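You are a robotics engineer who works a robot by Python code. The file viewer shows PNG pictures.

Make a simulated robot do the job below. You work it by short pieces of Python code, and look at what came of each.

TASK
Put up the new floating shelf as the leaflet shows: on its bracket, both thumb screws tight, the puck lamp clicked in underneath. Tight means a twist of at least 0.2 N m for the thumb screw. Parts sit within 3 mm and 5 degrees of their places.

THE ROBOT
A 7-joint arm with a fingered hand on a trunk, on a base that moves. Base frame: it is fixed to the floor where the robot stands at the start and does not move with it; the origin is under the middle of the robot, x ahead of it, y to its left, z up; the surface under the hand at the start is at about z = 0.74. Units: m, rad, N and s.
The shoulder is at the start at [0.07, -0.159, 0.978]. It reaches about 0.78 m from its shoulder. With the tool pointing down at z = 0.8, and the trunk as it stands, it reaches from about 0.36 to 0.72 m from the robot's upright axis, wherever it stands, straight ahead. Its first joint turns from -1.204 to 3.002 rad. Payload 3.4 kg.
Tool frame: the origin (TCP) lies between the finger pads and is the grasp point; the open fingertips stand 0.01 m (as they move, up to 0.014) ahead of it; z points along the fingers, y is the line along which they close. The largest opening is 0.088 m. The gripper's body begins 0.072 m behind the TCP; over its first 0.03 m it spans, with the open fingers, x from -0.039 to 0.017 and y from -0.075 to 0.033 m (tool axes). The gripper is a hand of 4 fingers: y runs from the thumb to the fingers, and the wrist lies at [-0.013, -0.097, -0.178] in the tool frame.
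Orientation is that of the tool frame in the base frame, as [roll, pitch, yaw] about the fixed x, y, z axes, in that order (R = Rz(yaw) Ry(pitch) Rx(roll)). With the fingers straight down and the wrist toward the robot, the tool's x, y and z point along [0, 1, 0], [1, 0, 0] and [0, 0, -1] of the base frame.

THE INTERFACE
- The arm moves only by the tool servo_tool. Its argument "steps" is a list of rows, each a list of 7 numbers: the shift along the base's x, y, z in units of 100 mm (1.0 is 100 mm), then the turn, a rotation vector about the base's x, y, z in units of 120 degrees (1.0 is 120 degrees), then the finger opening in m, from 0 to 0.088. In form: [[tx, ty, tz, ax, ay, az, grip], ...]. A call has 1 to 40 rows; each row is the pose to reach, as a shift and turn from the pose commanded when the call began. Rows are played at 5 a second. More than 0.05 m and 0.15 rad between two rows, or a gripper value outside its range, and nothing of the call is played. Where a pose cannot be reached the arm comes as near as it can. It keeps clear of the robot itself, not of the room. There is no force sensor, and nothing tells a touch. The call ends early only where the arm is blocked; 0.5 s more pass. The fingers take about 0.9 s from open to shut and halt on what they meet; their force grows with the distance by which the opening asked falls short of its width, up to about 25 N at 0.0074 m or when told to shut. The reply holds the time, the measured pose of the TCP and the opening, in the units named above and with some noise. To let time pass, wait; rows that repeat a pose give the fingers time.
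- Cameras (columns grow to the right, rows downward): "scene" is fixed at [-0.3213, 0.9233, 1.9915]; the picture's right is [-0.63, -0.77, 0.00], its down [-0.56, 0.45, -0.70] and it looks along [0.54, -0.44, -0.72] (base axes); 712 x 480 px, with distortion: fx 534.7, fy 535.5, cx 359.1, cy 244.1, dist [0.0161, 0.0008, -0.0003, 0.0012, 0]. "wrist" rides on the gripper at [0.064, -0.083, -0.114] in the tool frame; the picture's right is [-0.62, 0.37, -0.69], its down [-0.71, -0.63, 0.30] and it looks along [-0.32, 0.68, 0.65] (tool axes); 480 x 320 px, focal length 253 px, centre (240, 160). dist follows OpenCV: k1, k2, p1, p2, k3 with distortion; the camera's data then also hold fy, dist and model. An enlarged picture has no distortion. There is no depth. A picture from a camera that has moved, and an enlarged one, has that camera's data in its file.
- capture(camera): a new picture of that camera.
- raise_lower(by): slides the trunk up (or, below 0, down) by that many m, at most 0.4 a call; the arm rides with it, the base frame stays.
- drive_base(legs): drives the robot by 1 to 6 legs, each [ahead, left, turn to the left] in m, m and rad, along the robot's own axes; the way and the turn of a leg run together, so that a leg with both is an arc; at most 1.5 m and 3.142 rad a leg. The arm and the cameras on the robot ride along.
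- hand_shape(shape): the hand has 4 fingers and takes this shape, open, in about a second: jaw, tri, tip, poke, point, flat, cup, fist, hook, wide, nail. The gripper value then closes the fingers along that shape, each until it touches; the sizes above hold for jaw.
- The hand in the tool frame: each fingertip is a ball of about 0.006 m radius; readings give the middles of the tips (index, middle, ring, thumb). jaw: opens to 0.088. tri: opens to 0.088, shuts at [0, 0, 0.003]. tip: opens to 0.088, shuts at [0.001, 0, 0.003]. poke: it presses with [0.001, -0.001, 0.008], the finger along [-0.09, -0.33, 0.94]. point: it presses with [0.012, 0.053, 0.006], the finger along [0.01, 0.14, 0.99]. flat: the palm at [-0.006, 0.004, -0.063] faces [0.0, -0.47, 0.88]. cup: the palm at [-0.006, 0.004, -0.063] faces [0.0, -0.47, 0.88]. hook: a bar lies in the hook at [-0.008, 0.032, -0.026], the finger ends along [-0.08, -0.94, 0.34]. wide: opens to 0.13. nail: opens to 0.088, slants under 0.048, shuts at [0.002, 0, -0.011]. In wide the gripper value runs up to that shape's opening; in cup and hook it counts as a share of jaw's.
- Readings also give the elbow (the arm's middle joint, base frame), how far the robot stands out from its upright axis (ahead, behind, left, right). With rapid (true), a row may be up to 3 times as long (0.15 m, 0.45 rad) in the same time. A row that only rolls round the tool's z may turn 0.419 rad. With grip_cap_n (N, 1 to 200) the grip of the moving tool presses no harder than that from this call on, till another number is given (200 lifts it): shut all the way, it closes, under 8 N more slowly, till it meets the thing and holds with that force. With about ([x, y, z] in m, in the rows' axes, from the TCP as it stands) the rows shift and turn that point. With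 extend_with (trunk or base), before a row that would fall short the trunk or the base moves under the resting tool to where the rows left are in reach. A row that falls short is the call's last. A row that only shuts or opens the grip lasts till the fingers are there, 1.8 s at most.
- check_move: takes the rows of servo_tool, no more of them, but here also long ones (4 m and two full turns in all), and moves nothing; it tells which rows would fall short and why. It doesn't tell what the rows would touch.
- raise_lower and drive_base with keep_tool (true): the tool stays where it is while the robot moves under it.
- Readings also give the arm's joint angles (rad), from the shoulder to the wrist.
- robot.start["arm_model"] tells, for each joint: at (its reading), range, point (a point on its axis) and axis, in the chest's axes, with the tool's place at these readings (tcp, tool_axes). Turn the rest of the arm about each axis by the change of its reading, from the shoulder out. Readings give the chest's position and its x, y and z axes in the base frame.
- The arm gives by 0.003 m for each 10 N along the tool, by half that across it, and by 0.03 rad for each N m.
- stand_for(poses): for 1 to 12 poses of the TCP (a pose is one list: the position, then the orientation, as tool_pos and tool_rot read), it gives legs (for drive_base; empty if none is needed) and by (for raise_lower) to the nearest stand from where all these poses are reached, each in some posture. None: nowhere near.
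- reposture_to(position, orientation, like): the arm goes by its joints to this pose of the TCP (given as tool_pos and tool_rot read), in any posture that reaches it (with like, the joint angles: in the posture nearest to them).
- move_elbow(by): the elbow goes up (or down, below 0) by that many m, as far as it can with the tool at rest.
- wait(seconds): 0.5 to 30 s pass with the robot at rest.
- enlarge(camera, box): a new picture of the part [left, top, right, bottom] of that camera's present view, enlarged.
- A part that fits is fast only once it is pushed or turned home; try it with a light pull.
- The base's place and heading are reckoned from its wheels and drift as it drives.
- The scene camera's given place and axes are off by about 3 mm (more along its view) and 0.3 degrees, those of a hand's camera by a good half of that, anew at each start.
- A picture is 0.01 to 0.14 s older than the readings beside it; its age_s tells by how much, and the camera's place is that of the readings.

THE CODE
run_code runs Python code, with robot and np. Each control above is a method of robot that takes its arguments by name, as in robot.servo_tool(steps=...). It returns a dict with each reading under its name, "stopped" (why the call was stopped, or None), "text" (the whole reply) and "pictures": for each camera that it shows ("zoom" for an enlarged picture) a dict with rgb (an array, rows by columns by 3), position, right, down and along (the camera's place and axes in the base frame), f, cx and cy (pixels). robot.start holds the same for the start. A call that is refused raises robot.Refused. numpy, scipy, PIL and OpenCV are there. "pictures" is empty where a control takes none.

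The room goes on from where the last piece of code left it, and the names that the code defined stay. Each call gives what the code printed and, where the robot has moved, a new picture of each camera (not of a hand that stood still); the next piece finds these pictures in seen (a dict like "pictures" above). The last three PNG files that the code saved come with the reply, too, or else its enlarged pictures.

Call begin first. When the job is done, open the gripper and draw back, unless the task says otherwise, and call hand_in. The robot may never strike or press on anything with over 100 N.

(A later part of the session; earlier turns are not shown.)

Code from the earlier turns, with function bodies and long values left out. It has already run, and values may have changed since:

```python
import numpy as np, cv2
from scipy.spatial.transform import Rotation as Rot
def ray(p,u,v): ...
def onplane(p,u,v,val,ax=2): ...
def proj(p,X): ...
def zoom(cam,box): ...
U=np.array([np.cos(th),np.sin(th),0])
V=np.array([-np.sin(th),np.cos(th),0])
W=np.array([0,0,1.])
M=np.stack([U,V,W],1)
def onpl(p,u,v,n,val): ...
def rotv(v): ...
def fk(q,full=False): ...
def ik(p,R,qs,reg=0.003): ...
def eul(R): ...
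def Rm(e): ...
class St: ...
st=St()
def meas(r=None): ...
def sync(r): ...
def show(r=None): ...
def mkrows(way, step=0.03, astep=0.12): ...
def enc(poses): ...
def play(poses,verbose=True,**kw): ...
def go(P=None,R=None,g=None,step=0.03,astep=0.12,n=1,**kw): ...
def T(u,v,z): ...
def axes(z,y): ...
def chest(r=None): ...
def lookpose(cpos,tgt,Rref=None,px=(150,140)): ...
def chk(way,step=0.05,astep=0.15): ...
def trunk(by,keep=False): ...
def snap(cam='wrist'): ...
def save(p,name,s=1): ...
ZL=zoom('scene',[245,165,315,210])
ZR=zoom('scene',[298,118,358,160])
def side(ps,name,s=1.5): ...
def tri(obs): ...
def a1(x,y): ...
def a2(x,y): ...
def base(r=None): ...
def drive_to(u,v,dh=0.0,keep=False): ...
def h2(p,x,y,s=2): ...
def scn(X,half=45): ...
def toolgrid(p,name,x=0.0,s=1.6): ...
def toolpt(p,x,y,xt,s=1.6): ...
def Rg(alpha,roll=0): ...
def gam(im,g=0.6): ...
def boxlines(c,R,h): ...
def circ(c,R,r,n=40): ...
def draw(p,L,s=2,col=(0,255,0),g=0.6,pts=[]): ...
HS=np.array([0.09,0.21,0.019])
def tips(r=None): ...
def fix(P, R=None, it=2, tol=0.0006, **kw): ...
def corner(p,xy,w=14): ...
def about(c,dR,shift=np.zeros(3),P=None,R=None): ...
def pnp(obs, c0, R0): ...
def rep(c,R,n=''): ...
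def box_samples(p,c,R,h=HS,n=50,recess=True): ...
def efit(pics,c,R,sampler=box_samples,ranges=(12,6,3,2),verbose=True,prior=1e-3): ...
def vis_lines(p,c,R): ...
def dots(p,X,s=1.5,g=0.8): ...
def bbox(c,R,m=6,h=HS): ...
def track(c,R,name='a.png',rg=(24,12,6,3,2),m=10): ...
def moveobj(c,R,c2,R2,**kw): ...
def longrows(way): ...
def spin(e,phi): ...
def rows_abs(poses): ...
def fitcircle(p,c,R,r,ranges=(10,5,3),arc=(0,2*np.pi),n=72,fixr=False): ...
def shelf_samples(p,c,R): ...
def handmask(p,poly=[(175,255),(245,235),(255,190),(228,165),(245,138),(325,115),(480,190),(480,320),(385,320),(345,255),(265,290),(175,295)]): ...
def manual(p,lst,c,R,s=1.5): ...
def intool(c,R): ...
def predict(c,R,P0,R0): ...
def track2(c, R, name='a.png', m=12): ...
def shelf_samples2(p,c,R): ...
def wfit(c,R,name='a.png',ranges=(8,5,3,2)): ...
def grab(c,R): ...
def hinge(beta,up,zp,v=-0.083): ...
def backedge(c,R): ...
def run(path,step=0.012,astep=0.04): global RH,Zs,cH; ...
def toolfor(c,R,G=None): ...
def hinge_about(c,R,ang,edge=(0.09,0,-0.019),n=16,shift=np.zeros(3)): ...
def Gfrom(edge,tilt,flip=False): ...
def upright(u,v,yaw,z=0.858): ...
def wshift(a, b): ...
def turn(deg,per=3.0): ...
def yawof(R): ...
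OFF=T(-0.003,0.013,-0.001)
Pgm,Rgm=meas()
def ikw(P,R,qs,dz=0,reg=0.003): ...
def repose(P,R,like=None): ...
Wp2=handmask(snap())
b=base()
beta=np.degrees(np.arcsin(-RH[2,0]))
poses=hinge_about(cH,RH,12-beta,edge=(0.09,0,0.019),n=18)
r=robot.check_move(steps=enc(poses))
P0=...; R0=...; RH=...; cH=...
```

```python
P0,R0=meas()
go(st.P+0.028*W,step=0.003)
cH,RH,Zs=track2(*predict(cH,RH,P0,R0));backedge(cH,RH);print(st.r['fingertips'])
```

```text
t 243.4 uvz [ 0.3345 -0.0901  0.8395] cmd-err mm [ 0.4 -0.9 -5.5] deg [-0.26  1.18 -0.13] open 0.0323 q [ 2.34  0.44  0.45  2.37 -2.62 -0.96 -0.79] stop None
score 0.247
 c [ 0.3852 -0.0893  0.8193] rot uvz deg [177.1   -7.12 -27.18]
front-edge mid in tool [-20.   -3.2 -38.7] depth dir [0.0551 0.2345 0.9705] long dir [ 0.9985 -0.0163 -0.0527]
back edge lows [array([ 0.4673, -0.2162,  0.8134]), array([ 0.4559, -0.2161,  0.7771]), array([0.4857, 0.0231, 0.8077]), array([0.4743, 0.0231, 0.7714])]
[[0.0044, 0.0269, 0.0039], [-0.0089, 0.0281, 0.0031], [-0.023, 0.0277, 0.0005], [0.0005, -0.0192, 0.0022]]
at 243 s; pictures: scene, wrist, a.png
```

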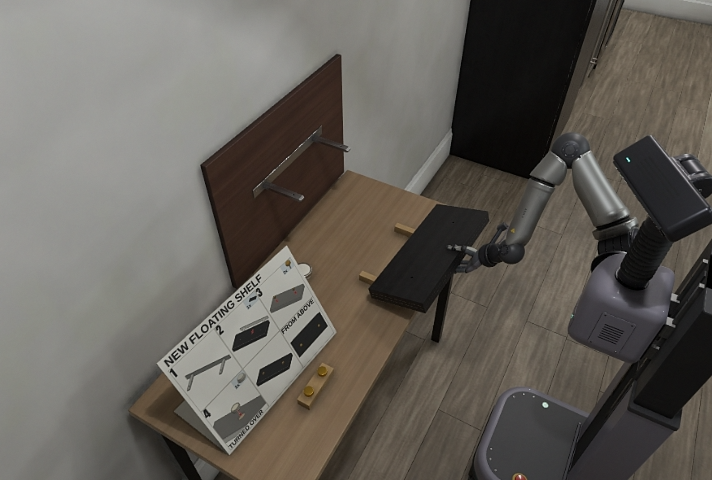

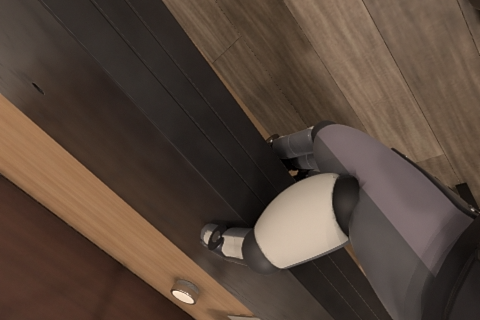

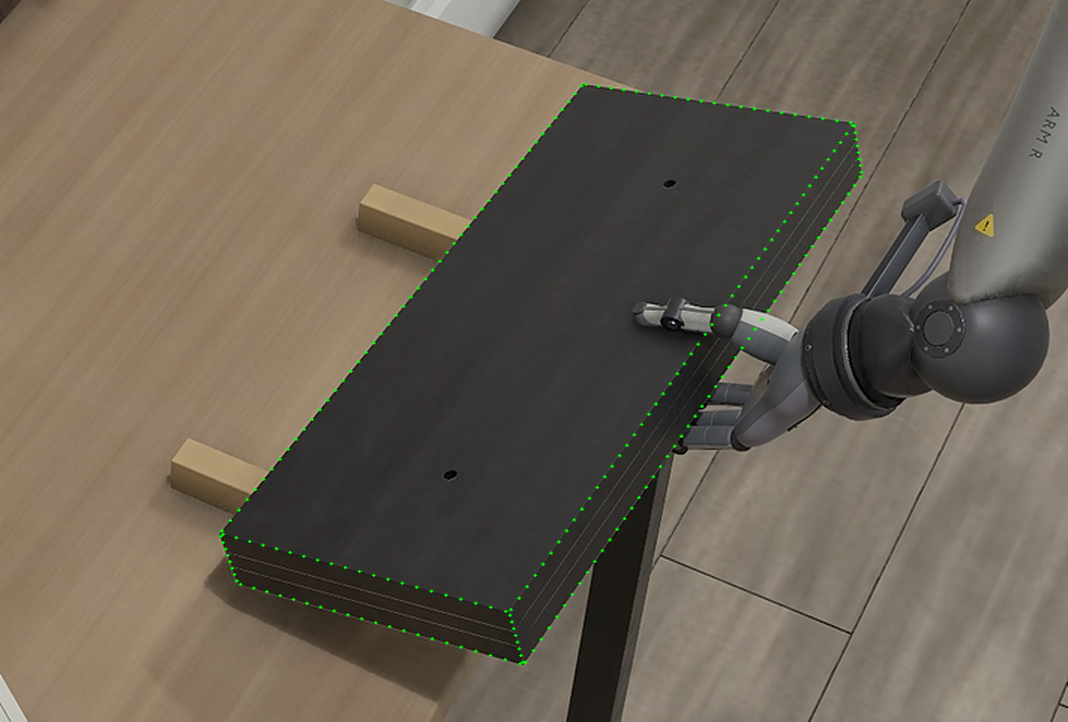

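```python
RF=M@np.diag([1.,-1,-1])
def rep(c,R,n=''):
    print(n,'c',c@M,'roll/pitch/yaw vs final',np.degrees(Rot.from_matrix(R@RF.T).as_rotvec()@M).round(2))
def objpose(c,R,c2,R2):
    dR=R2@R.T;return c2+OFF+dR@(st.P-c-OFF),dR@st.R
w1=objpose(cH,RH,T(0.44,-0.085,0.87),rotv(V*np.radians(10))@RF)
w2=objpose(cH,RH,T(0.49,-0.08,0.95),RF)
w3=objpose(cH,RH,T(0.50,-0.075,1.015),RF)
way=[(st.P+0.015*W,None,None),(*w1,None),(*w2,None),(*w3,None)]
r=robot.check_move(steps=enc(mkrows(way,0.03,0.1)));print(r['text'])
if 'every row' in r['text']:
    P0,R0=meas();play(mkrows(way,0.01,0.03))
    cH,RH,Zs=track2(*predict(cH,RH,P0,R0));print(st.r['fingertips'])
```

```text
every row is in reach
fingertips at the last pose, as now bent (base frame): [[0.454, 0.093, 1.0], [0.447, 0.106, 0.999], [0.439, 0.118, 0.998], [0.439, 0.092, 1.044]]
t 249.6 uvz [ 0.4462 -0.0772  1.0251] cmd-err mm [1.9 2.  0.1] deg [ 0.25  0.13 -0.05] open 0.0328 q [ 2.63  0.41  0.47  2.06 -2.53 -0.68 -0.96] stop None
score 0.25
 c [ 0.4979 -0.072   1.0232] roll/pitch/yaw vs final [ 1.26  0.21 -0.54]
front-edge mid in tool [-21.3  -7.4 -39.5] depth dir [0.0673 0.2553 0.9645] long dir [ 0.9977 -0.0074 -0.0676]
[[0.005, 0.0273, 0.004], [-0.0089, 0.0281, 0.0031], [-0.0228, 0.0267, 0.0003], [0.0011, -0.0196, 0.0018]]
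at 250 s; pictures: scene, wrist, a.png
```

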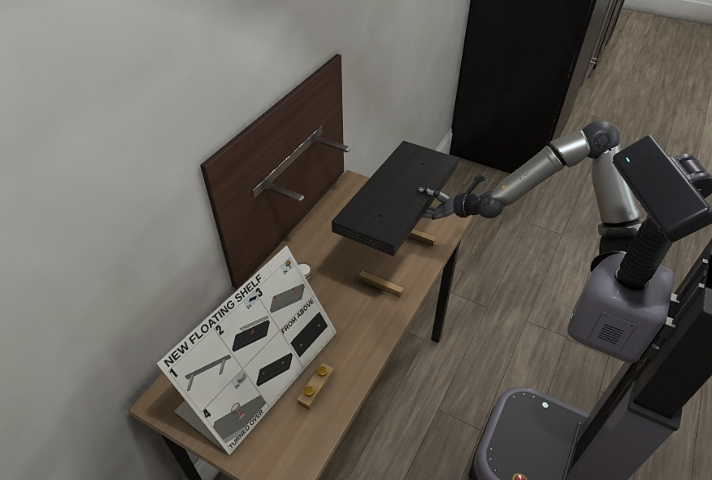

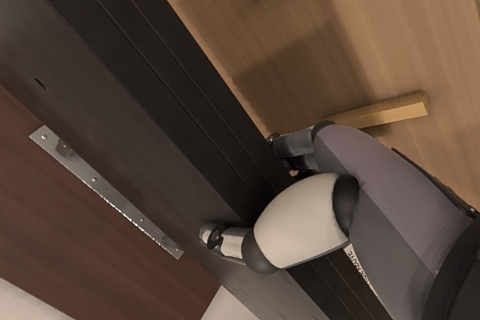

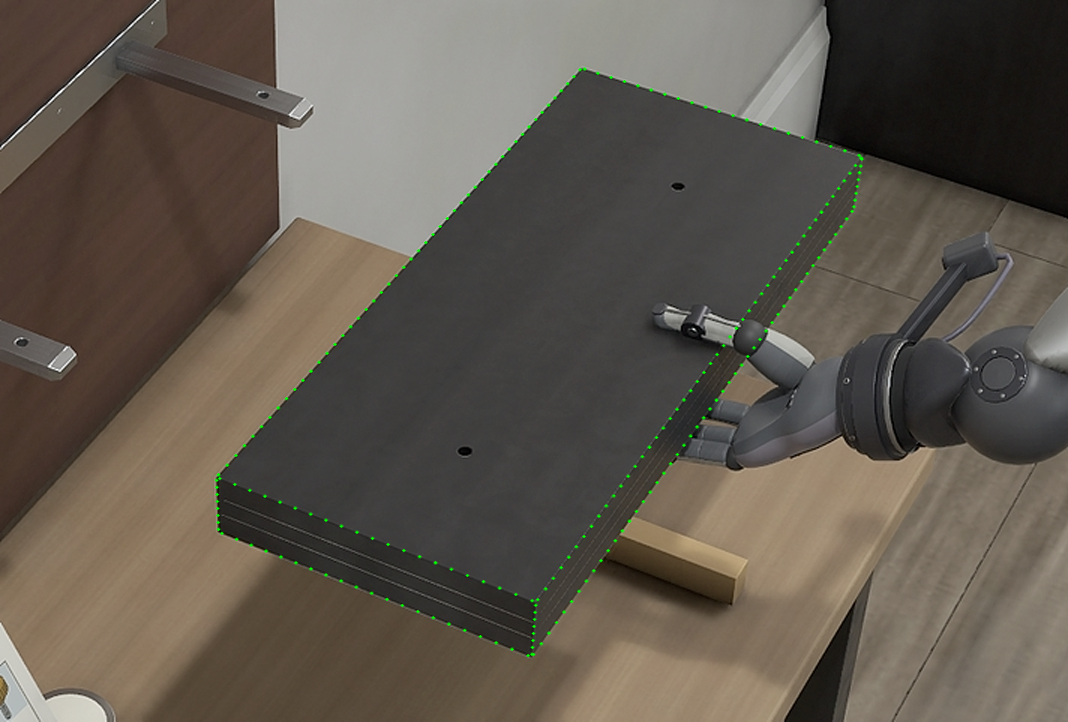

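```python
P0,R0=meas()
b=base();drive_to(b[0][0]+0.10,b[0][1]+0.015,dh=b[1])
cH,RH,Zs=track2(*predict(cH,RH,P0,R0));print(st.r['fingertips'])
for zz in (1.017,1.0187,1.0204):
    a=onplane(ZL,490,310,zz)@M;b=onplane(ZR,501,317,zz)@M;print(zz,a,b,np.linalg.norm(a-b),(a+b)/2)
    print('   tips',onplane(ZL,583,318,zz)@M,onplane(ZL,544,358,zz)@M,onplane(ZR,560,360,zz)@M,onplane(ZR,597,324,zz)@M)
```

```text
t 251.4 uvz [ 0.5427 -0.0607  1.0244] cmd-err mm [0. 0. 0.] deg [0. 0. 0.] open 0.0328 q [ 2.63  0.41  0.47  2.06 -2.54 -0.68 -0.96] stop None
base (array([-0.0654,  0.0403]), np.float64(0.008027564561247535))
score 0.25
 c [ 0.5958 -0.0573  1.0222] roll/pitch/yaw vs final [-0.62  0.05  0.2 ]
front-edge mid in tool [-18.4  -6.6 -38.4] depth dir [0.0544 0.253  0.9659] long dir [ 0.9983 -0.0339 -0.0473]
[[0.0036, 0.0269, 0.0032], [-0.0089, 0.0281, 0.0031], [-0.0218, 0.028, -0.0003], [-0.0018, -0.0182, 0.0016]]
1.017 [0.7551 0.0698 1.017 ] [ 0.7542 -0.1918  1.017 ] 0.261590574098009 [ 0.7546 -0.061   1.017 ]
   tips [0.731  0.0603 1.017 ] [0.7312 0.0794 1.017 ] [ 0.7307 -0.1826  1.017 ] [ 0.73   -0.2014  1.017 ]
1.0187 [0.7539 0.0714 1.0187] [ 0.7529 -0.1898  1.0187] 0.26113423343513936 [ 0.7534 -0.0592  1.0187]
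   tips [0.7298 0.0619 1.0187] [0.73   0.0809 1.0187] [ 0.7295 -0.1806  1.0187] [ 0.7288 -0.1994  1.0187]
1.0204 [0.7526 0.0729 1.0204] [ 0.7517 -0.1877  1.0204] 0.2606778927722693 [ 0.7522 -0.0574  1.0204]
   tips [0.7286 0.0635 1.0204] [0.7288 0.0825 1.0204] [ 0.7283 -0.1786  1.0204] [ 0.7276 -0.1973  1.0204]
at 251 s; pictures: scene, wrist, a.png
```

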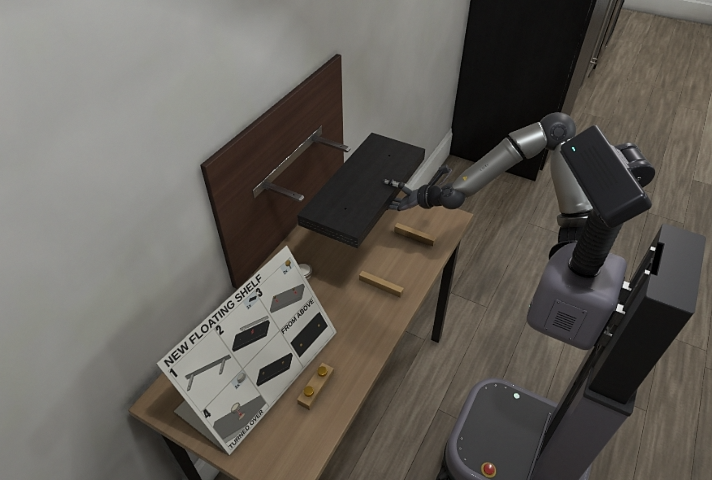

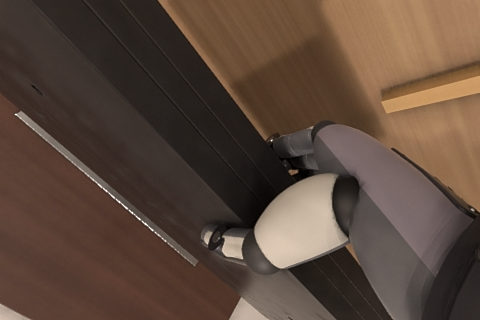

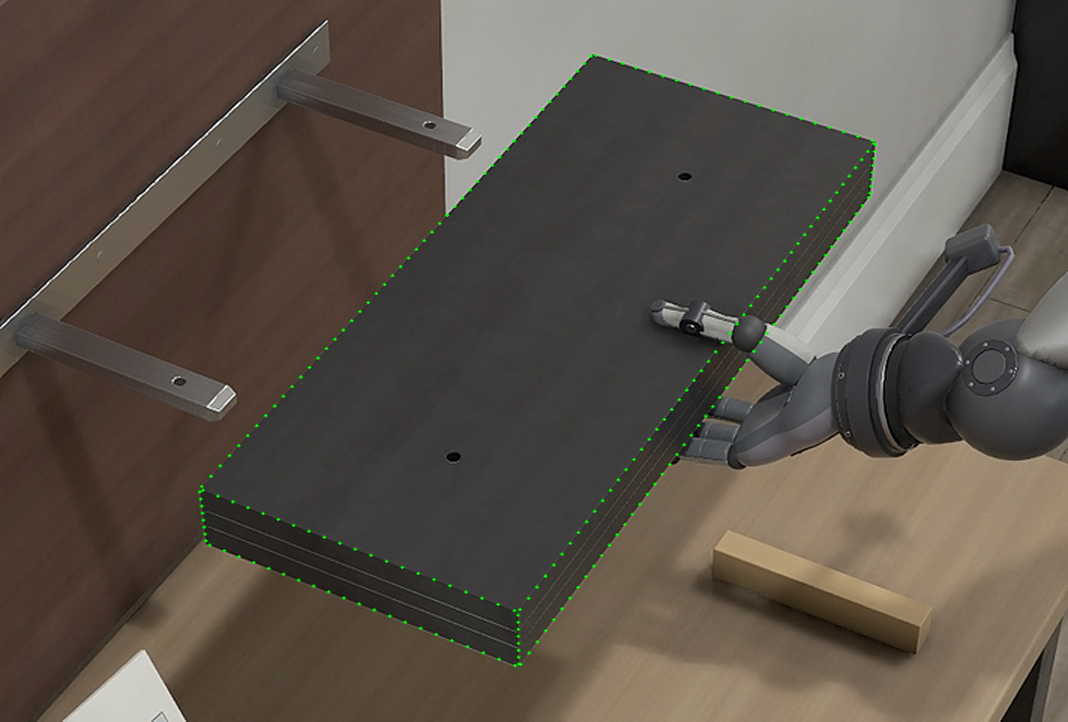

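```python
RT=rotv(M@np.radians([-0.15,-0.32,-0.28]))@RF
cT=T(0.7638,-0.059,1.0137)
def err(c,R):
    out=[]
    for s in (-1,1):  # left, right
        m=RT.T@(c+R@[0.09,s*0.13,0]-cT);out.append([m[0]+0.04,-(m[1]-s*0.13),-m[2]])
    out=np.array(out)*1000;print('  mouth L(in,left,up)',out[0].round(1),'R',out[1].round(1),'rot',np.degrees(Rot.from_matrix(R@RT.T).as_rotvec()@M).round(2));return out
def look(c,R,rg=(8,4,2)):
    z=zoom('scene',bbox(c,R,14));c,R=efit([z],c,R,ranges=rg);return c,R,z
def stage(d): return cT+RT[:,0]*(d-0.13),RT
for it in range(2):
    P0,R0=meas()
    P,R=objpose(cH,RH,*stage(-0.010));go(P,R,step=0.004,astep=0.01)
    cH,RH,Zs=track2(*predict(cH,RH,P0,R0));err(cH,RH)
Wr=snap()
plate=lambda off:[np.linspace(cT+off+RT@[0.09,-0.18,z],cT+off+RT@[0.09,0.18,z],30) for z in(-0.015,0.015)]+[np.linspace(cT+off+RT@[0.09,s*0.18,-0.015],cT+off+RT@[0.09,s*0.18,0.015],30) for s in(1,-1)]
save(draw(Wr,boxlines(cH+OFF,RH,HS)+plate(OFF)+[circ(cH+OFF+RH@[-0.01,s*0.13,-0.019],RH,0.0035) for s in(1,-1)],2.5),'b.png')
```

```text
t 253.5 uvz [ 0.5704 -0.0618  1.014 ] cmd-err mm [-0.1 -0.4 -0.7] deg [0.01 0.05 0.01] open 0.0332 q [ 2.54  0.39  0.47  1.95 -2.57 -0.65 -0.95] stop None
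score 0.25
 c [ 0.6248 -0.0614  1.0114] roll/pitch/yaw vs final [ 1.99  0.23 -1.42]
front-edge mid in tool [-17.4  -6.4 -37.4] depth dir [0.0745 0.2611 0.9624] long dir [ 0.9971 -0.0031 -0.0763]
  mouth L(in,left,up) [-6.4 -5.   2.4] R [-11.7  -4.8  -7.3] rot [ 2.15  0.55 -1.13]
t 254.9 uvz [ 0.5705 -0.0606  1.0164] cmd-err mm [ 0.8 -1.5  0.2] deg [0.06 0.07 0.25] open 0.0332 q [ 2.55  0.38  0.47  1.96 -2.59 -0.65 -0.96] stop None
score 0.249
 c [ 0.6228 -0.0559  1.0146] roll/pitch/yaw vs final [-1.06 -0.64  0.63]
front-edge mid in tool [-19.7  -7.1 -38.9] depth dir [0.0629 0.2555 0.9648] long dir [ 0.998  -0.0164 -0.0607]
  mouth L(in,left,up) [-13.1   3.8   0.1] R [-9.   3.8  4.2] rot [-0.92 -0.32  0.91]
at 255 s; pictures: scene, wrist, a.png, b.png
```

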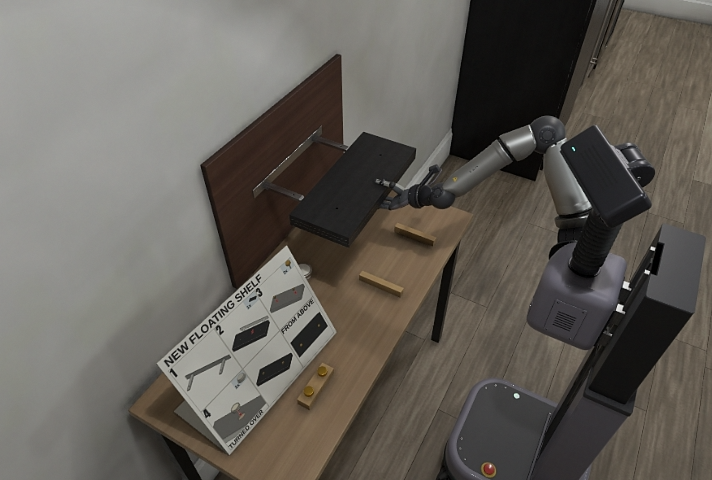

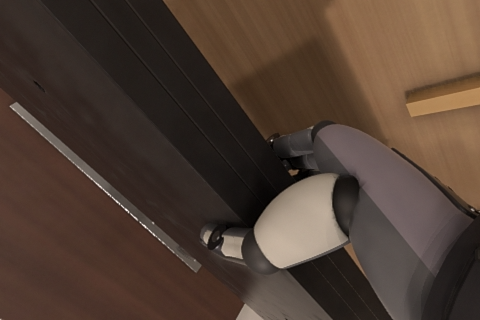

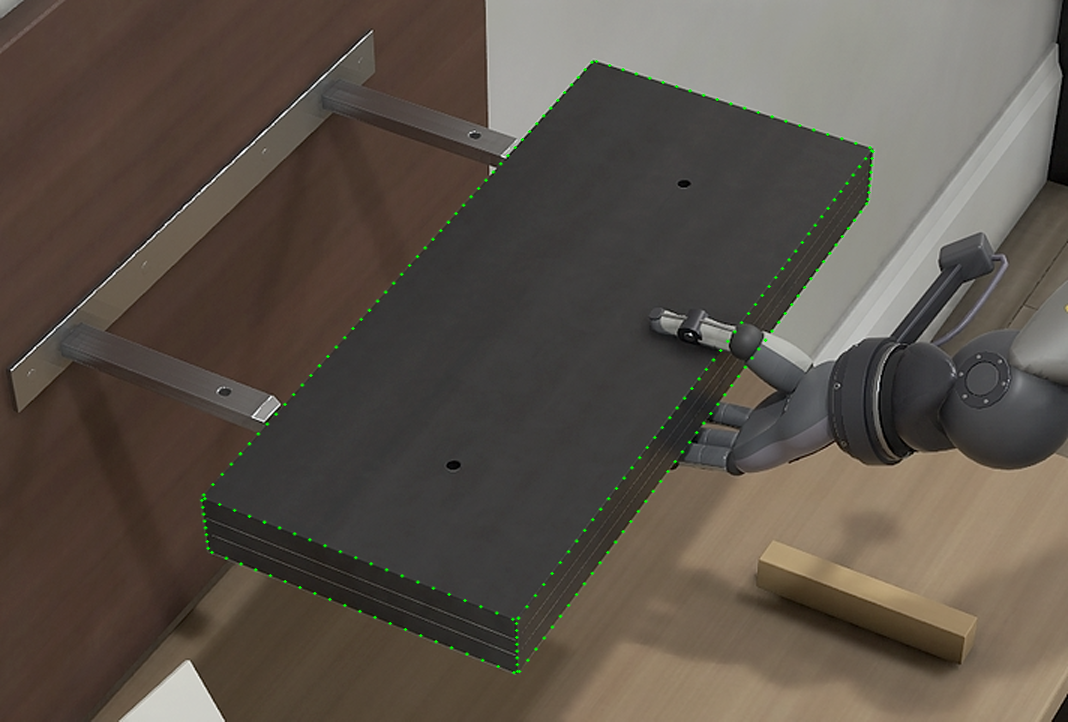

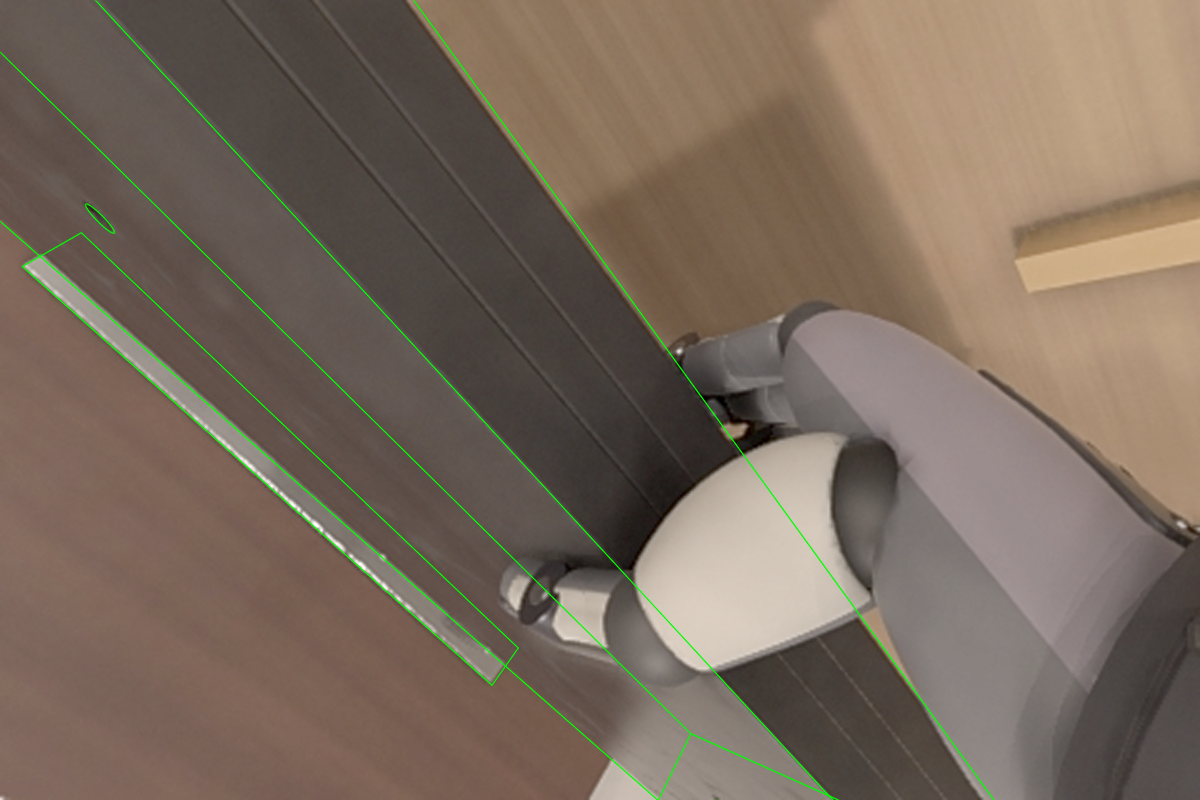

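```python
for k in range(6):
    st.r=robot.wait(seconds=0.7)
    cH,RH,Zs=look(cH,RH,(12,6,3,2));err(cH,RH)
```

```text
fit n 232 med 0.02 in 0.99
  mouth L(in,left,up) [-13.9   4.5  -1. ] R [-8.3  4.7  5.4] rot [-1.42 -0.42  1.24]
  fit n 234 med 0.02 in 0.99
  mouth L(in,left,up) [-14.2   5.   -1. ] R [-8.2  5.2  5.7] rot [-1.46 -0.43  1.34]
  fit n 233 med 0.04 in 0.99
  mouth L(in,left,up) [-14.2   4.9  -1. ] R [-8.2  5.1  5.6] rot [-1.45 -0.43  1.32]
  fit n 232 med 0.01 in 0.99
  mouth L(in,left,up) [-14.4   5.4   1. ] R [-7.8  5.5  3.3] rot [-0.51 -0.29  1.46]
  fit n 232 med 0.02 in 0.99
  mouth L(in,left,up) [-14.4   5.4   1. ] R [-7.7  5.5  3.5] rot [-0.56 -0.31  1.47]
  fit n 232 med 0.03 in 0.99
  mouth L(in,left,up) [-14.3   5.3   0.9] R [-7.7  5.4  3.4] rot [-0.55 -0.32  1.45]
at 259 s; pictures: scene, wrist, 363_zoom.png, 365_zoom.png, 367_zoom.png
```

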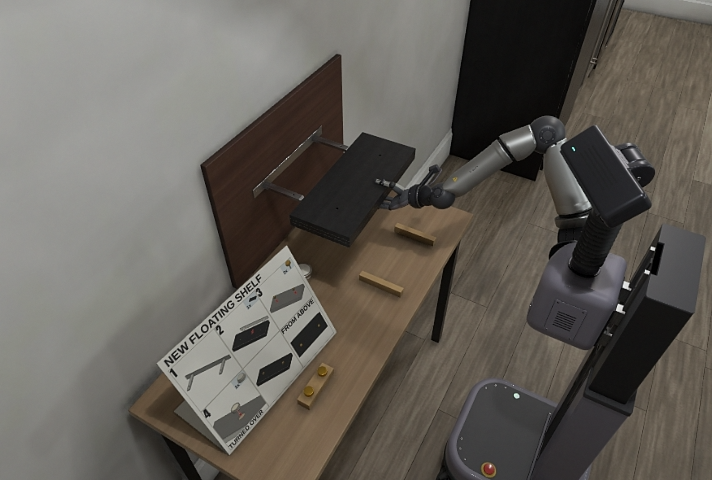

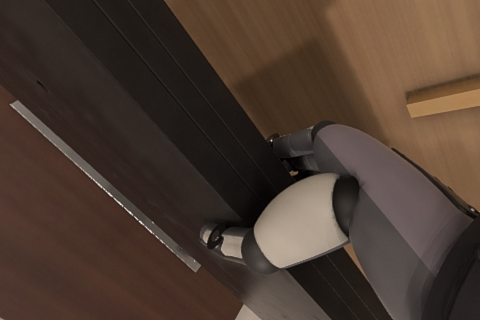

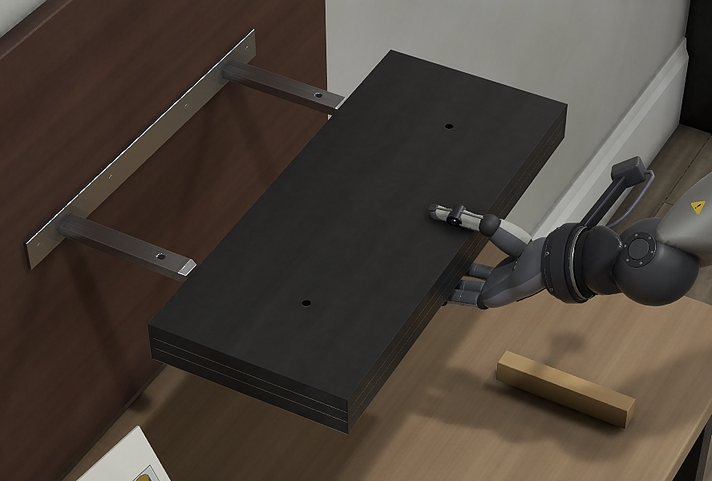

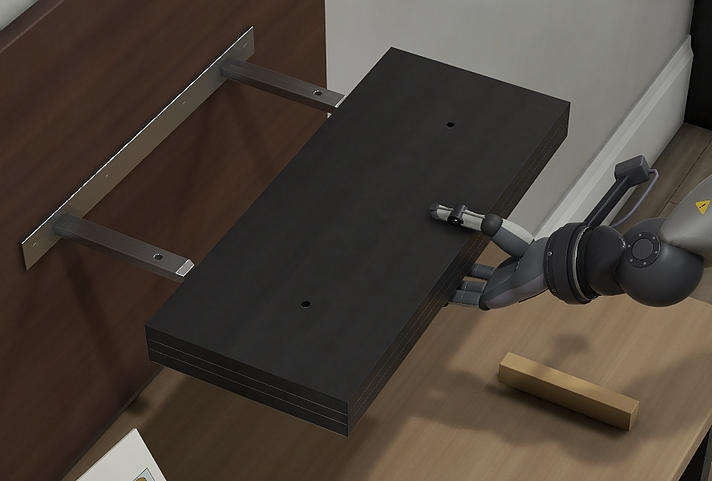

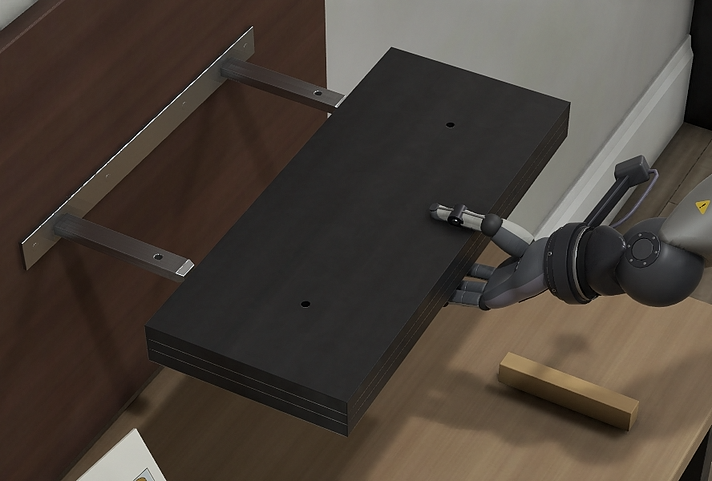

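```python
def trim(d,gain=0.8,rgain=(0.6,0.5,0.8),dz=0.0,wait=0.6):
    global cH,RH,Zs
    c2,R2=stage(d);c2=c2+dz*W
    rv=Rot.from_matrix(R2@RH.T).as_rotvec()@M;dR=rotv(M@(rv*np.array(rgain)))
    m=cH+RH@[0.09,0,0];m2=c2+R2@[0.09,0,0];e=(m2-m)@M;e[1:]*=gain
    P,R=about(m+OFF,dR,M@e);P0,R0=meas()
    go(P,R,step=0.002,astep=0.005)
    st.r=robot.wait(seconds=wait)
    cH,RH,Zs=look(*predict(cH,RH,P0,R0),(14,7,3,2));return err(cH,RH)
trim(-0.008);trim(-0.004)
save(dots(Zs,vis_lines(Zs,cH,RH)),'a.png')
```

```text
t 260.5 uvz [ 0.5728 -0.0605  1.0143] cmd-err mm [ 0.4  0.1 -0.5] deg [-0.17  0.21 -0.02] open 0.0332 q [ 2.54  0.36  0.47  1.94 -2.56 -0.66 -0.96] stop None
  fit n 234 med 0.01 in 1.0
  mouth L(in,left,up) [-8.4  0.8 -3.8] R [-7.6  0.9  3.3] rot [-1.55 -0.28  0.18]
t 262.2 uvz [ 0.5764 -0.0635  1.0152] cmd-err mm [ 0.  -2.5  0.1] deg [-0.25  0.16  0.23] open 0.0332 q [ 2.53  0.37  0.47  1.92 -2.56 -0.65 -0.96] stop None
  fit n 238 med 0.03 in 0.98
  mouth L(in,left,up) [-4.6 -0.3 -2.2] R [-4.2 -0.3  0.7] rot [-0.63 -0.09  0.09]
at 263 s; pictures: scene, wrist, a.png
```

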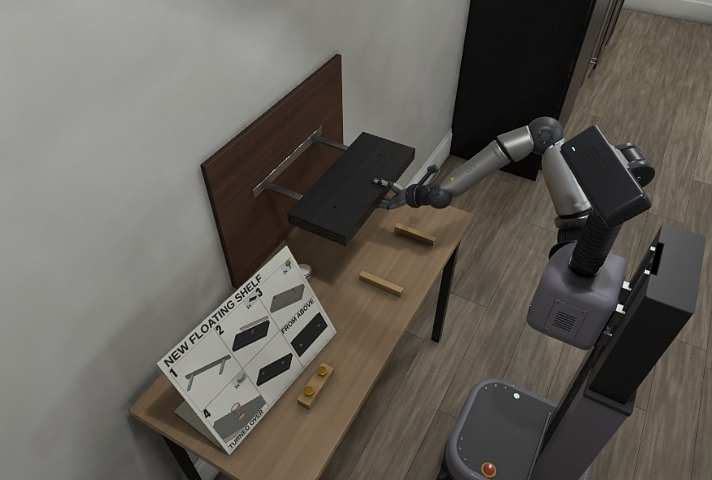

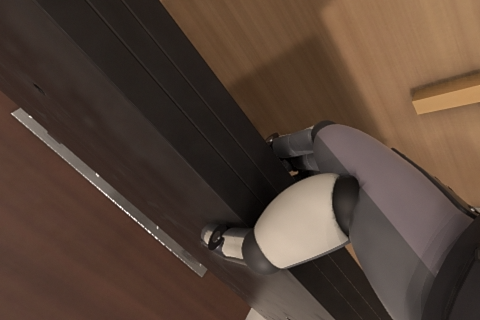

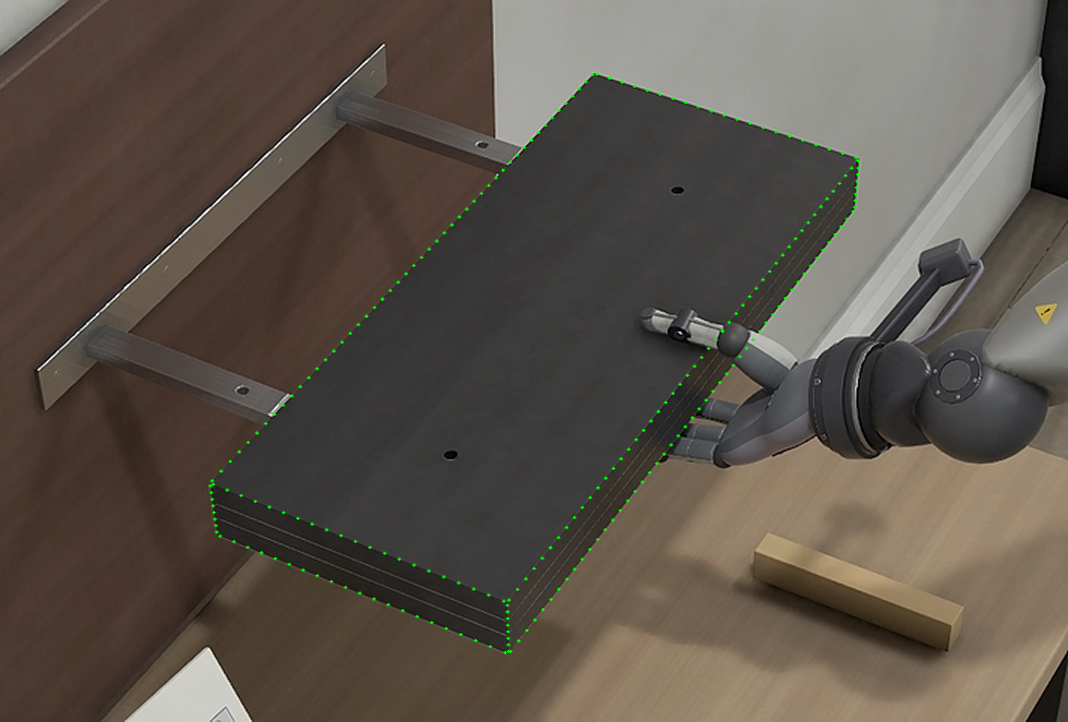

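```python
e=trim(0.002,wait=0.5)
P0,R0=meas();go(st.P+0.005*U,step=0.0015)
cH,RH,Zs=look(*predict(cH,RH,P0,R0),(14,7,3,2));e=err(cH,RH);print(st.r['fingertips'])
save(dots(Zs,vis_lines(Zs,cH,RH)),'a.png')
```

```text
t 264.0 uvz [ 0.5822 -0.0621  1.0142] cmd-err mm [-0.4 -1.5 -1.6] deg [-0.22  0.2   0.3 ] open 0.0332 q [ 2.52  0.36  0.47  1.9  -2.56 -0.63 -0.96] stop None
  fit n 236 med 0.02 in 0.99
  mouth L(in,left,up) [ 1.7 -0.1 -0.6] R [ 1.9 -0.1 -1.4] rot [0.18 0.09 0.06]
t 265.6 uvz [ 0.5861 -0.0623  1.0132] cmd-err mm [-1.5 -1.7 -2.6] deg [-0.22  0.2   0.25] open 0.0332 q [ 2.51  0.35  0.47  1.88 -2.55 -0.62 -0.96] stop None
  fit n 235 med 0.01 in 0.99
  mouth L(in,left,up) [ 6.4 -0.4 -1.2] R [ 6.2 -0.4 -1.4] rot [ 0.05  0.06 -0.06]
[[0.0049, 0.0281, 0.0031], [-0.0106, 0.0282, 0.0029], [-0.023, 0.0274, 0.0001], [0.0, -0.0178, 0.0017]]
at 266 s; pictures: scene, wrist, a.png
```

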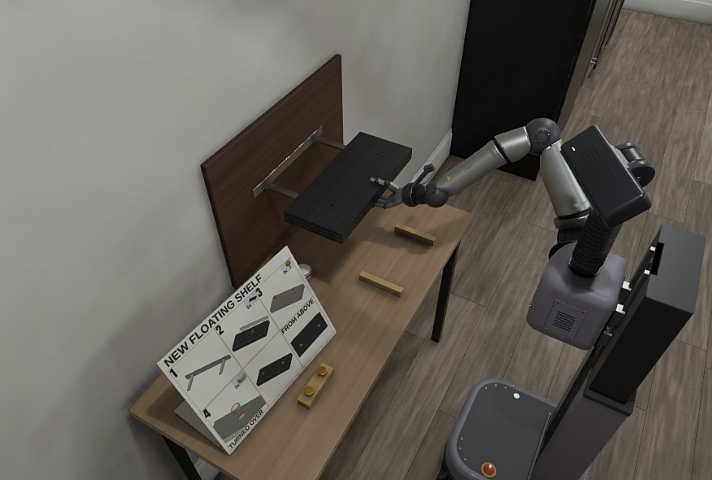

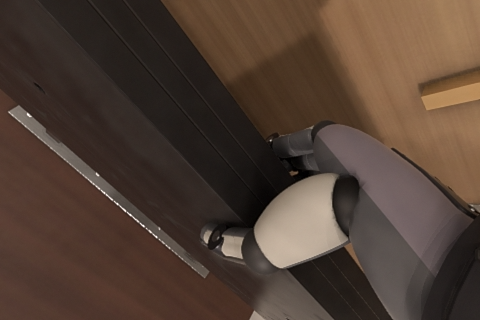

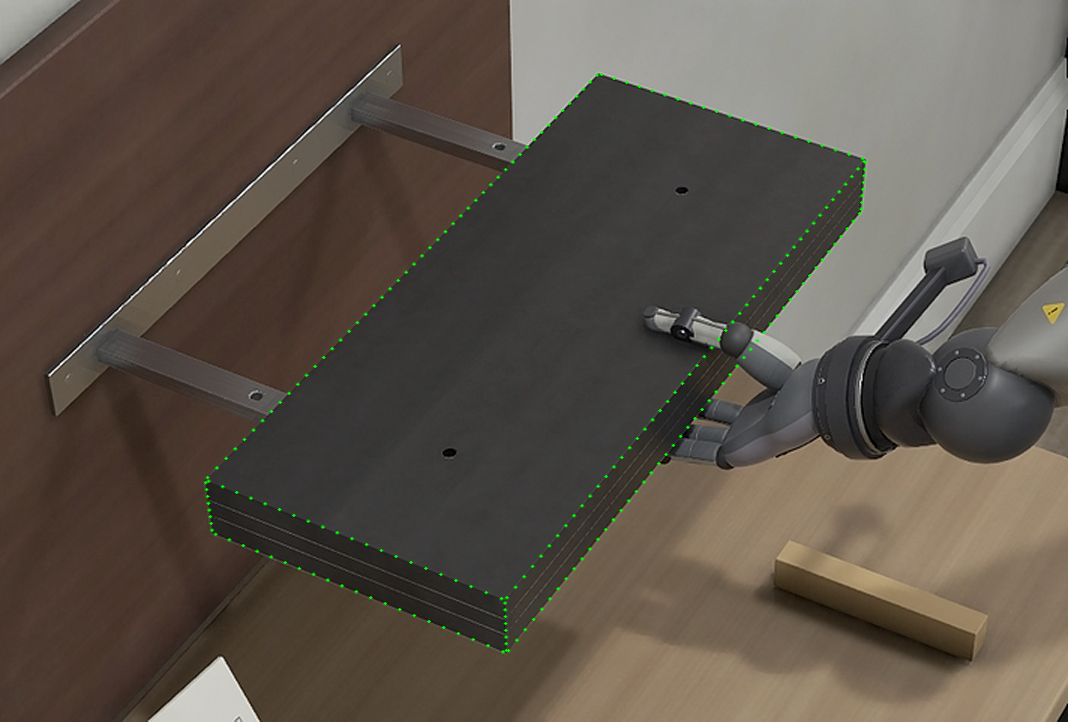

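```python
def push(d,step=0.003):
    global cH,RH,Zs
    P0,R0=meas();go(st.P+d*(rotv(W*np.radians(-0.2))@U),step=step)
    cH,RH,Zs=look(*predict(cH,RH,P0,R0),(10,5,3,2));e=err(cH,RH)
    lag=(st.P-meas()[0])@U;return e,lag
for d in (0.006,0.010,0.015,0.02,0.02):
    e,lag=push(d)
    if lag>0.005 or abs(e[0,0]-e[1,0])>4:break
print(st.r['fingertips']);intool(cH,RH)
save(dots(Zs,vis_lines(Zs,cH,RH)),'a.png')
```

```text
t 266.3 uvz [ 0.5944 -0.0625  1.0149] cmd-err mm [ 0.7 -1.9 -0.9] deg [-0.22  0.14  0.02] open 0.0332 q [ 2.5   0.34  0.47  1.84 -2.55 -0.61 -0.97] stop None
  fit n 237 med 0.02 in 0.99
  mouth L(in,left,up) [13.6 -1.3 -0.6] R [11.7 -1.3 -1.2] rot [ 0.14  0.04 -0.42]
t 267.5 uvz [ 0.6027 -0.0635  1.0152] cmd-err mm [-1.  -2.8 -0.6] deg [-0.22  0.14  0.13] open 0.0331 q [ 2.48  0.33  0.46  1.8  -2.53 -0.58 -0.98] stop None
  fit n 237 med 0.03 in 0.99
  mouth L(in,left,up) [23.7 -1.4 -0.6] R [21.8 -1.4 -1.1] rot [ 0.12  0.24 -0.43]
t 269.4 uvz [ 0.6197 -0.064   1.0147] cmd-err mm [ 1.1 -3.3 -1.1] deg [-0.15 -0.09  0.13] open 0.0332 q [ 2.44  0.31  0.46  1.73 -2.53 -0.55 -0.98] stop None
  fit n 237 med 0.01 in 0.99
  mouth L(in,left,up) [39.1 -1.9 -1.2] R [38.3 -1.9 -1. ] rot [-0.04  0.25 -0.19]
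t 271.2 uvz [ 0.6373 -0.0637  1.0156] cmd-err mm [-1.4 -2.9 -0.2] deg [ 0.13 -0.07  0.13] open 0.0332 q [ 2.4   0.27  0.45  1.63 -2.5  -0.5  -1.  ] stop None
  fit n 238 med 0.11 in 0.99
  mouth L(in,left,up) [57.6 -1.1 -0.3] R [55.9 -1.1 -0.8] rot [ 0.1   0.31 -0.38]
t 273.1 uvz [ 0.6561 -0.0627  1.0162] cmd-err mm [-2.6 -1.9  0.4] deg [0.06 0.21 0.31] open 0.0338 q [ 2.36  0.23  0.44  1.53 -2.46 -0.44 -1.02] stop None
  fit n 236 med 0.14 in 0.99
  mouth L(in,left,up) [75.7 -0.5 -0.4] R [75.4 -0.5 -0.5] rot [ 0.04  0.58 -0.07]
[[0.0049, 0.0281, 0.0031], [-0.0097, 0.0292, 0.003], [-0.023, 0.0274, 0.0001], [0.0012, -0.0191, 0.002]]
front-edge mid in tool [-19.1  -7.  -38.3] depth dir [0.0569 0.2622 0.9633] long dir [ 0.9983 -0.0262 -0.0518]
at 273 s; pictures: scene, wrist, a.png
```

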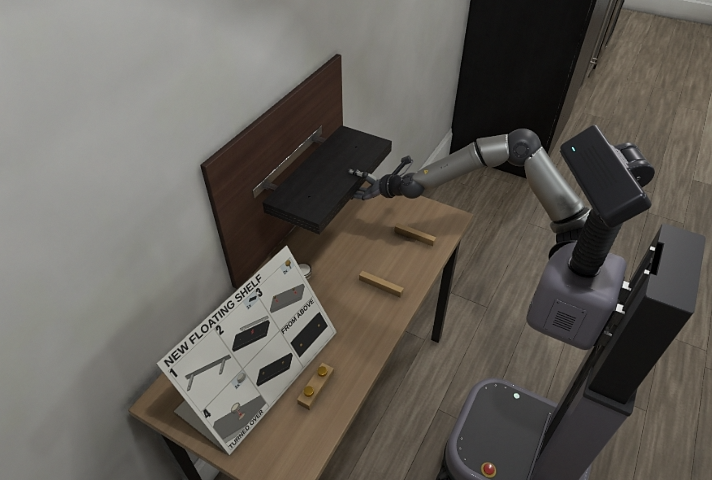

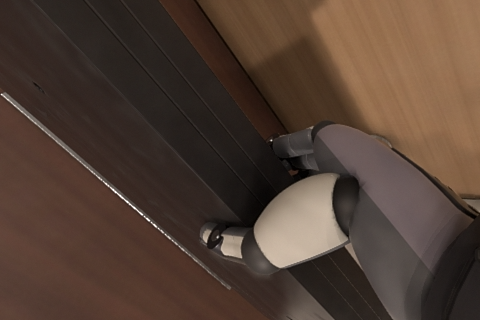

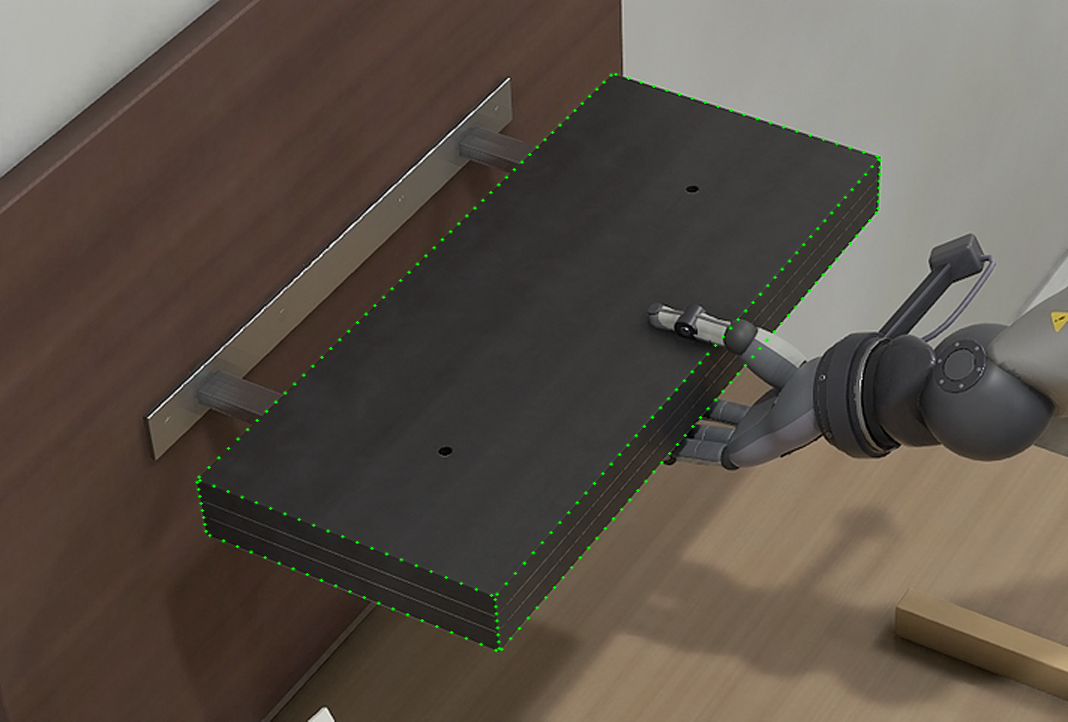

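```python
go(st.P-0.001*W+0.0005*V,verbose=False)
for d in (0.02,0.018,0.01,0.006,0.004,0.003):
    e,lag=push(d)
    if lag>0.0065 or abs(e[0,0]-e[1,0])>4:break
print(st.r['fingertips']);intool(cH,RH)
save(dots(Zs,vis_lines(Zs,cH,RH)),'a.png')
```

```text
t 276.0 uvz [ 0.6789 -0.0625  1.0146] cmd-err mm [ 0.3 -2.  -0.2] deg [ 0.37 -0.29  0.13] open 0.0341 q [ 2.3   0.19  0.42  1.4  -2.42 -0.38 -1.04] stop None
  fit n 211 med 0.24 in 0.82
  mouth L(in,left,up) [88.7 14.8 18.2] R [89.5 14.9 13.7] rot [ 1.01 -0.83  0.18]
t 278.0 uvz [ 0.6959 -0.0633  1.0153] cmd-err mm [-0.8 -2.8  0.5] deg [ 0.26 -0.3  -0.1 ] open 0.0341 q [ 2.26  0.12  0.36  1.28 -2.37 -0.31 -1.03] stop None
  fit n 196 med 0.21 in 0.86
  mouth L(in,left,up) [89.6 40.5 48.2] R [94.9 40.8 36.4] rot [ 2.59 -1.8   1.15]
[[0.0043, 0.0284, 0.0027], [-0.0097, 0.0292, 0.003], [-0.0225, 0.0294, 0.0003], [0.0005, -0.0181, 0.0023]]
front-edge mid in tool [-58.4 -47.3 -49.3] depth dir [0.0291 0.2309 0.9725] long dir [ 0.9992  0.0208 -0.0349]
at 278 s; pictures: scene, wrist, a.png
```

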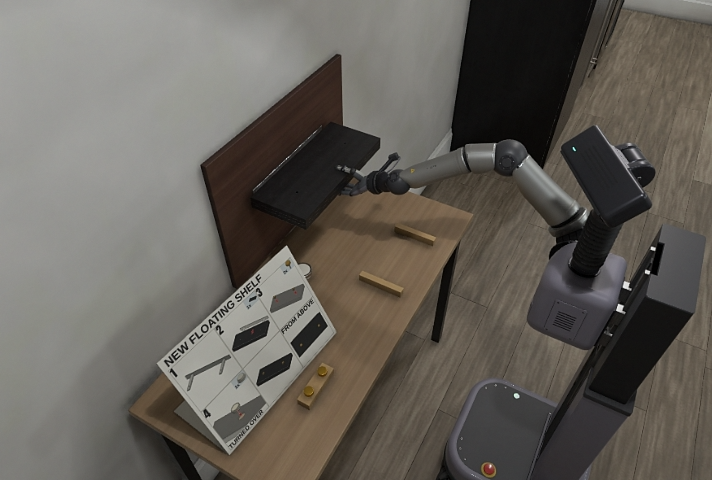

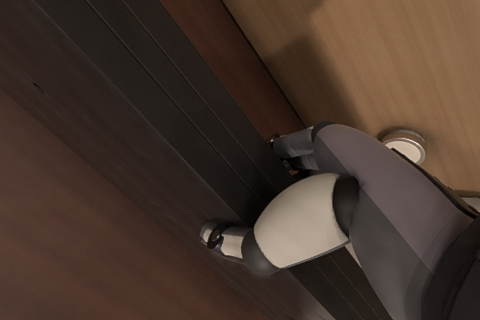

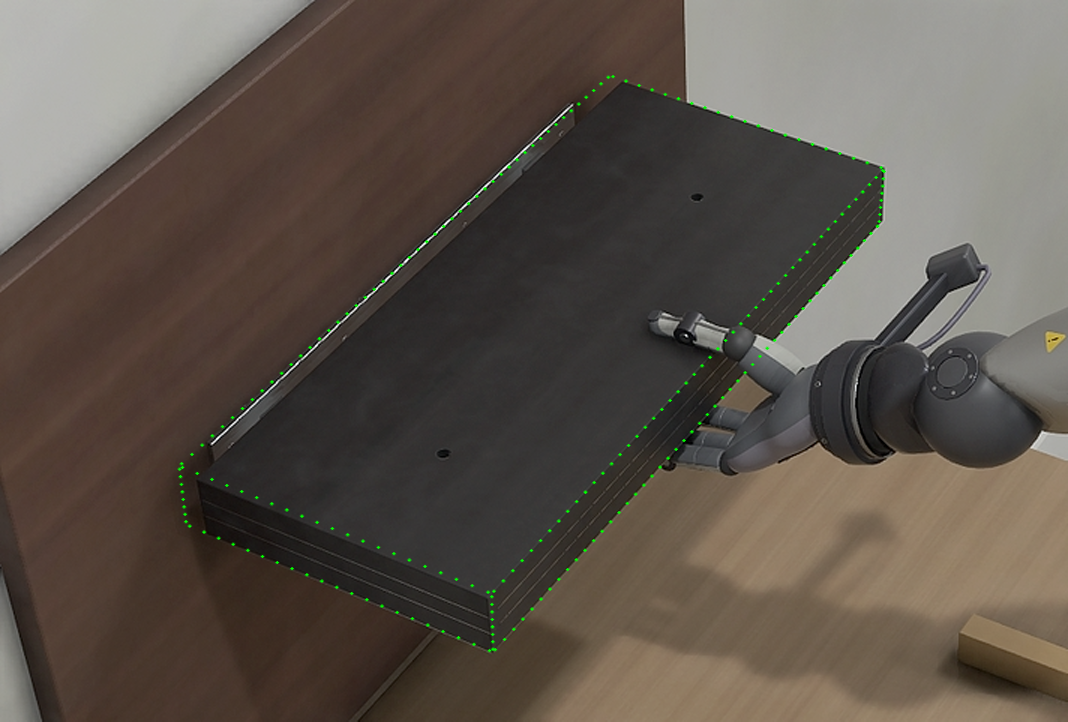

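```python
def look(c,R,rg=(8,4,2)):
    z=zoom('scene',bbox(c,R,14));c,R=efit([z],c,R,ranges=(4,3,2));return c,R,z
cH,RH,Zs=look(*stage(0.1148));err(cH,RH)
for d in (0.008,0.006,0.004,0.003):
    P0,R0=meas();go(st.P+d*U,step=0.002)
    din=min(0.130,err(cH,RH)[0,0]/1000+(meas()[0]-P0)@U)
    cH,RH,Zs=look(*stage(din));err(cH,RH)
    if (st.P-meas()[0])@U>0.0065:break
print(st.r['fingertips']);intool(cH,RH)
save(dots(Zs,vis_lines(Zs,cH,RH)),'a.png')
```

```text
fit n 235 med 0.15 in 1.0
  mouth L(in,left,up) [116.1  -0.8   0.2] R [114.4  -0.7  -0.1] rot [ 0.06 -0.1  -0.38]
t 279.7 uvz [ 0.7042 -0.063   1.0136] cmd-err mm [-0.5 -2.5 -1.2] deg [ 0.27 -0.53  0.18] open 0.0341 q [ 2.24  0.09  0.33  1.23 -2.34 -0.28 -1.04] stop None
  mouth L(in,left,up) [116.1  -0.8   0.2] R [114.4  -0.7  -0.1] rot [ 0.06 -0.1  -0.38]
  fit n 220 med 0.25 in 0.84
  mouth L(in,left,up) [115.   13.3  15.9] R [115.6  13.3  12.4] rot [ 0.78 -0.85  0.13]
t 280.7 uvz [ 0.7089 -0.0623  1.0151] cmd-err mm [-1.8 -1.8  0.3] deg [ 0.21 -0.41  0.18] open 0.0341 q [ 2.23  0.08  0.31  1.2  -2.31 -0.25 -1.04] stop None
  mouth L(in,left,up) [115.   13.3  15.9] R [115.6  13.3  12.4] rot [ 0.78 -0.85  0.13]
  fit n 116 med 0.17 in 0.98
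  mouth L(in,left,up) [123.2  -6.6  -6.8] R [121.9  -6.6  -5.5] rot [-0.3   0.12 -0.3 ]
t 281.5 uvz [ 0.7112 -0.0628  1.0153] cmd-err mm [-3.5 -2.3  0.5] deg [ 0.26 -0.35  0.18] open 0.0341 q [ 2.22  0.06  0.3   1.17 -2.29 -0.23 -1.05] stop None
  mouth L(in,left,up) [123.2  -6.6  -6.8] R [121.9  -6.6  -5.5] rot [-0.3   0.12 -0.3 ]
  fit n 230 med 0.2 in 0.98
  mouth L(in,left,up) [129.3   0.4   0. ] R [129.5   0.4  -0.3] rot [0.06 0.02 0.04]
t 282.3 uvz [ 0.7116 -0.0627  1.0152] cmd-err mm [-6.  -2.2  0.4] deg [ 0.37 -0.29  0.24] open 0.0343 q [ 2.21  0.05  0.28  1.16 -2.27 -0.22 -1.06] stop None
  mouth L(in,left,up) [129.3   0.4   0. ] R [129.5   0.4  -0.3] rot [0.06 0.02 0.04]
  fit n 231 med 0.21 in 0.99
  mouth L(in,left,up) [129.3   0.4   0.1] R [129.4   0.4  -0.2] rot [0.06 0.02 0.03]
[[0.0043, 0.0284, 0.0027], [-0.0097, 0.0292, 0.003], [-0.0225, 0.0294, 0.0003], [0.0001, -0.0176, 0.0025]]
front-edge mid in tool [-19.5  -7.6 -39.9] depth dir [0.054  0.2612 0.9638] long dir [ 0.9984 -0.0303 -0.0477]
at 282 s; pictures: scene, wrist, a.png
```

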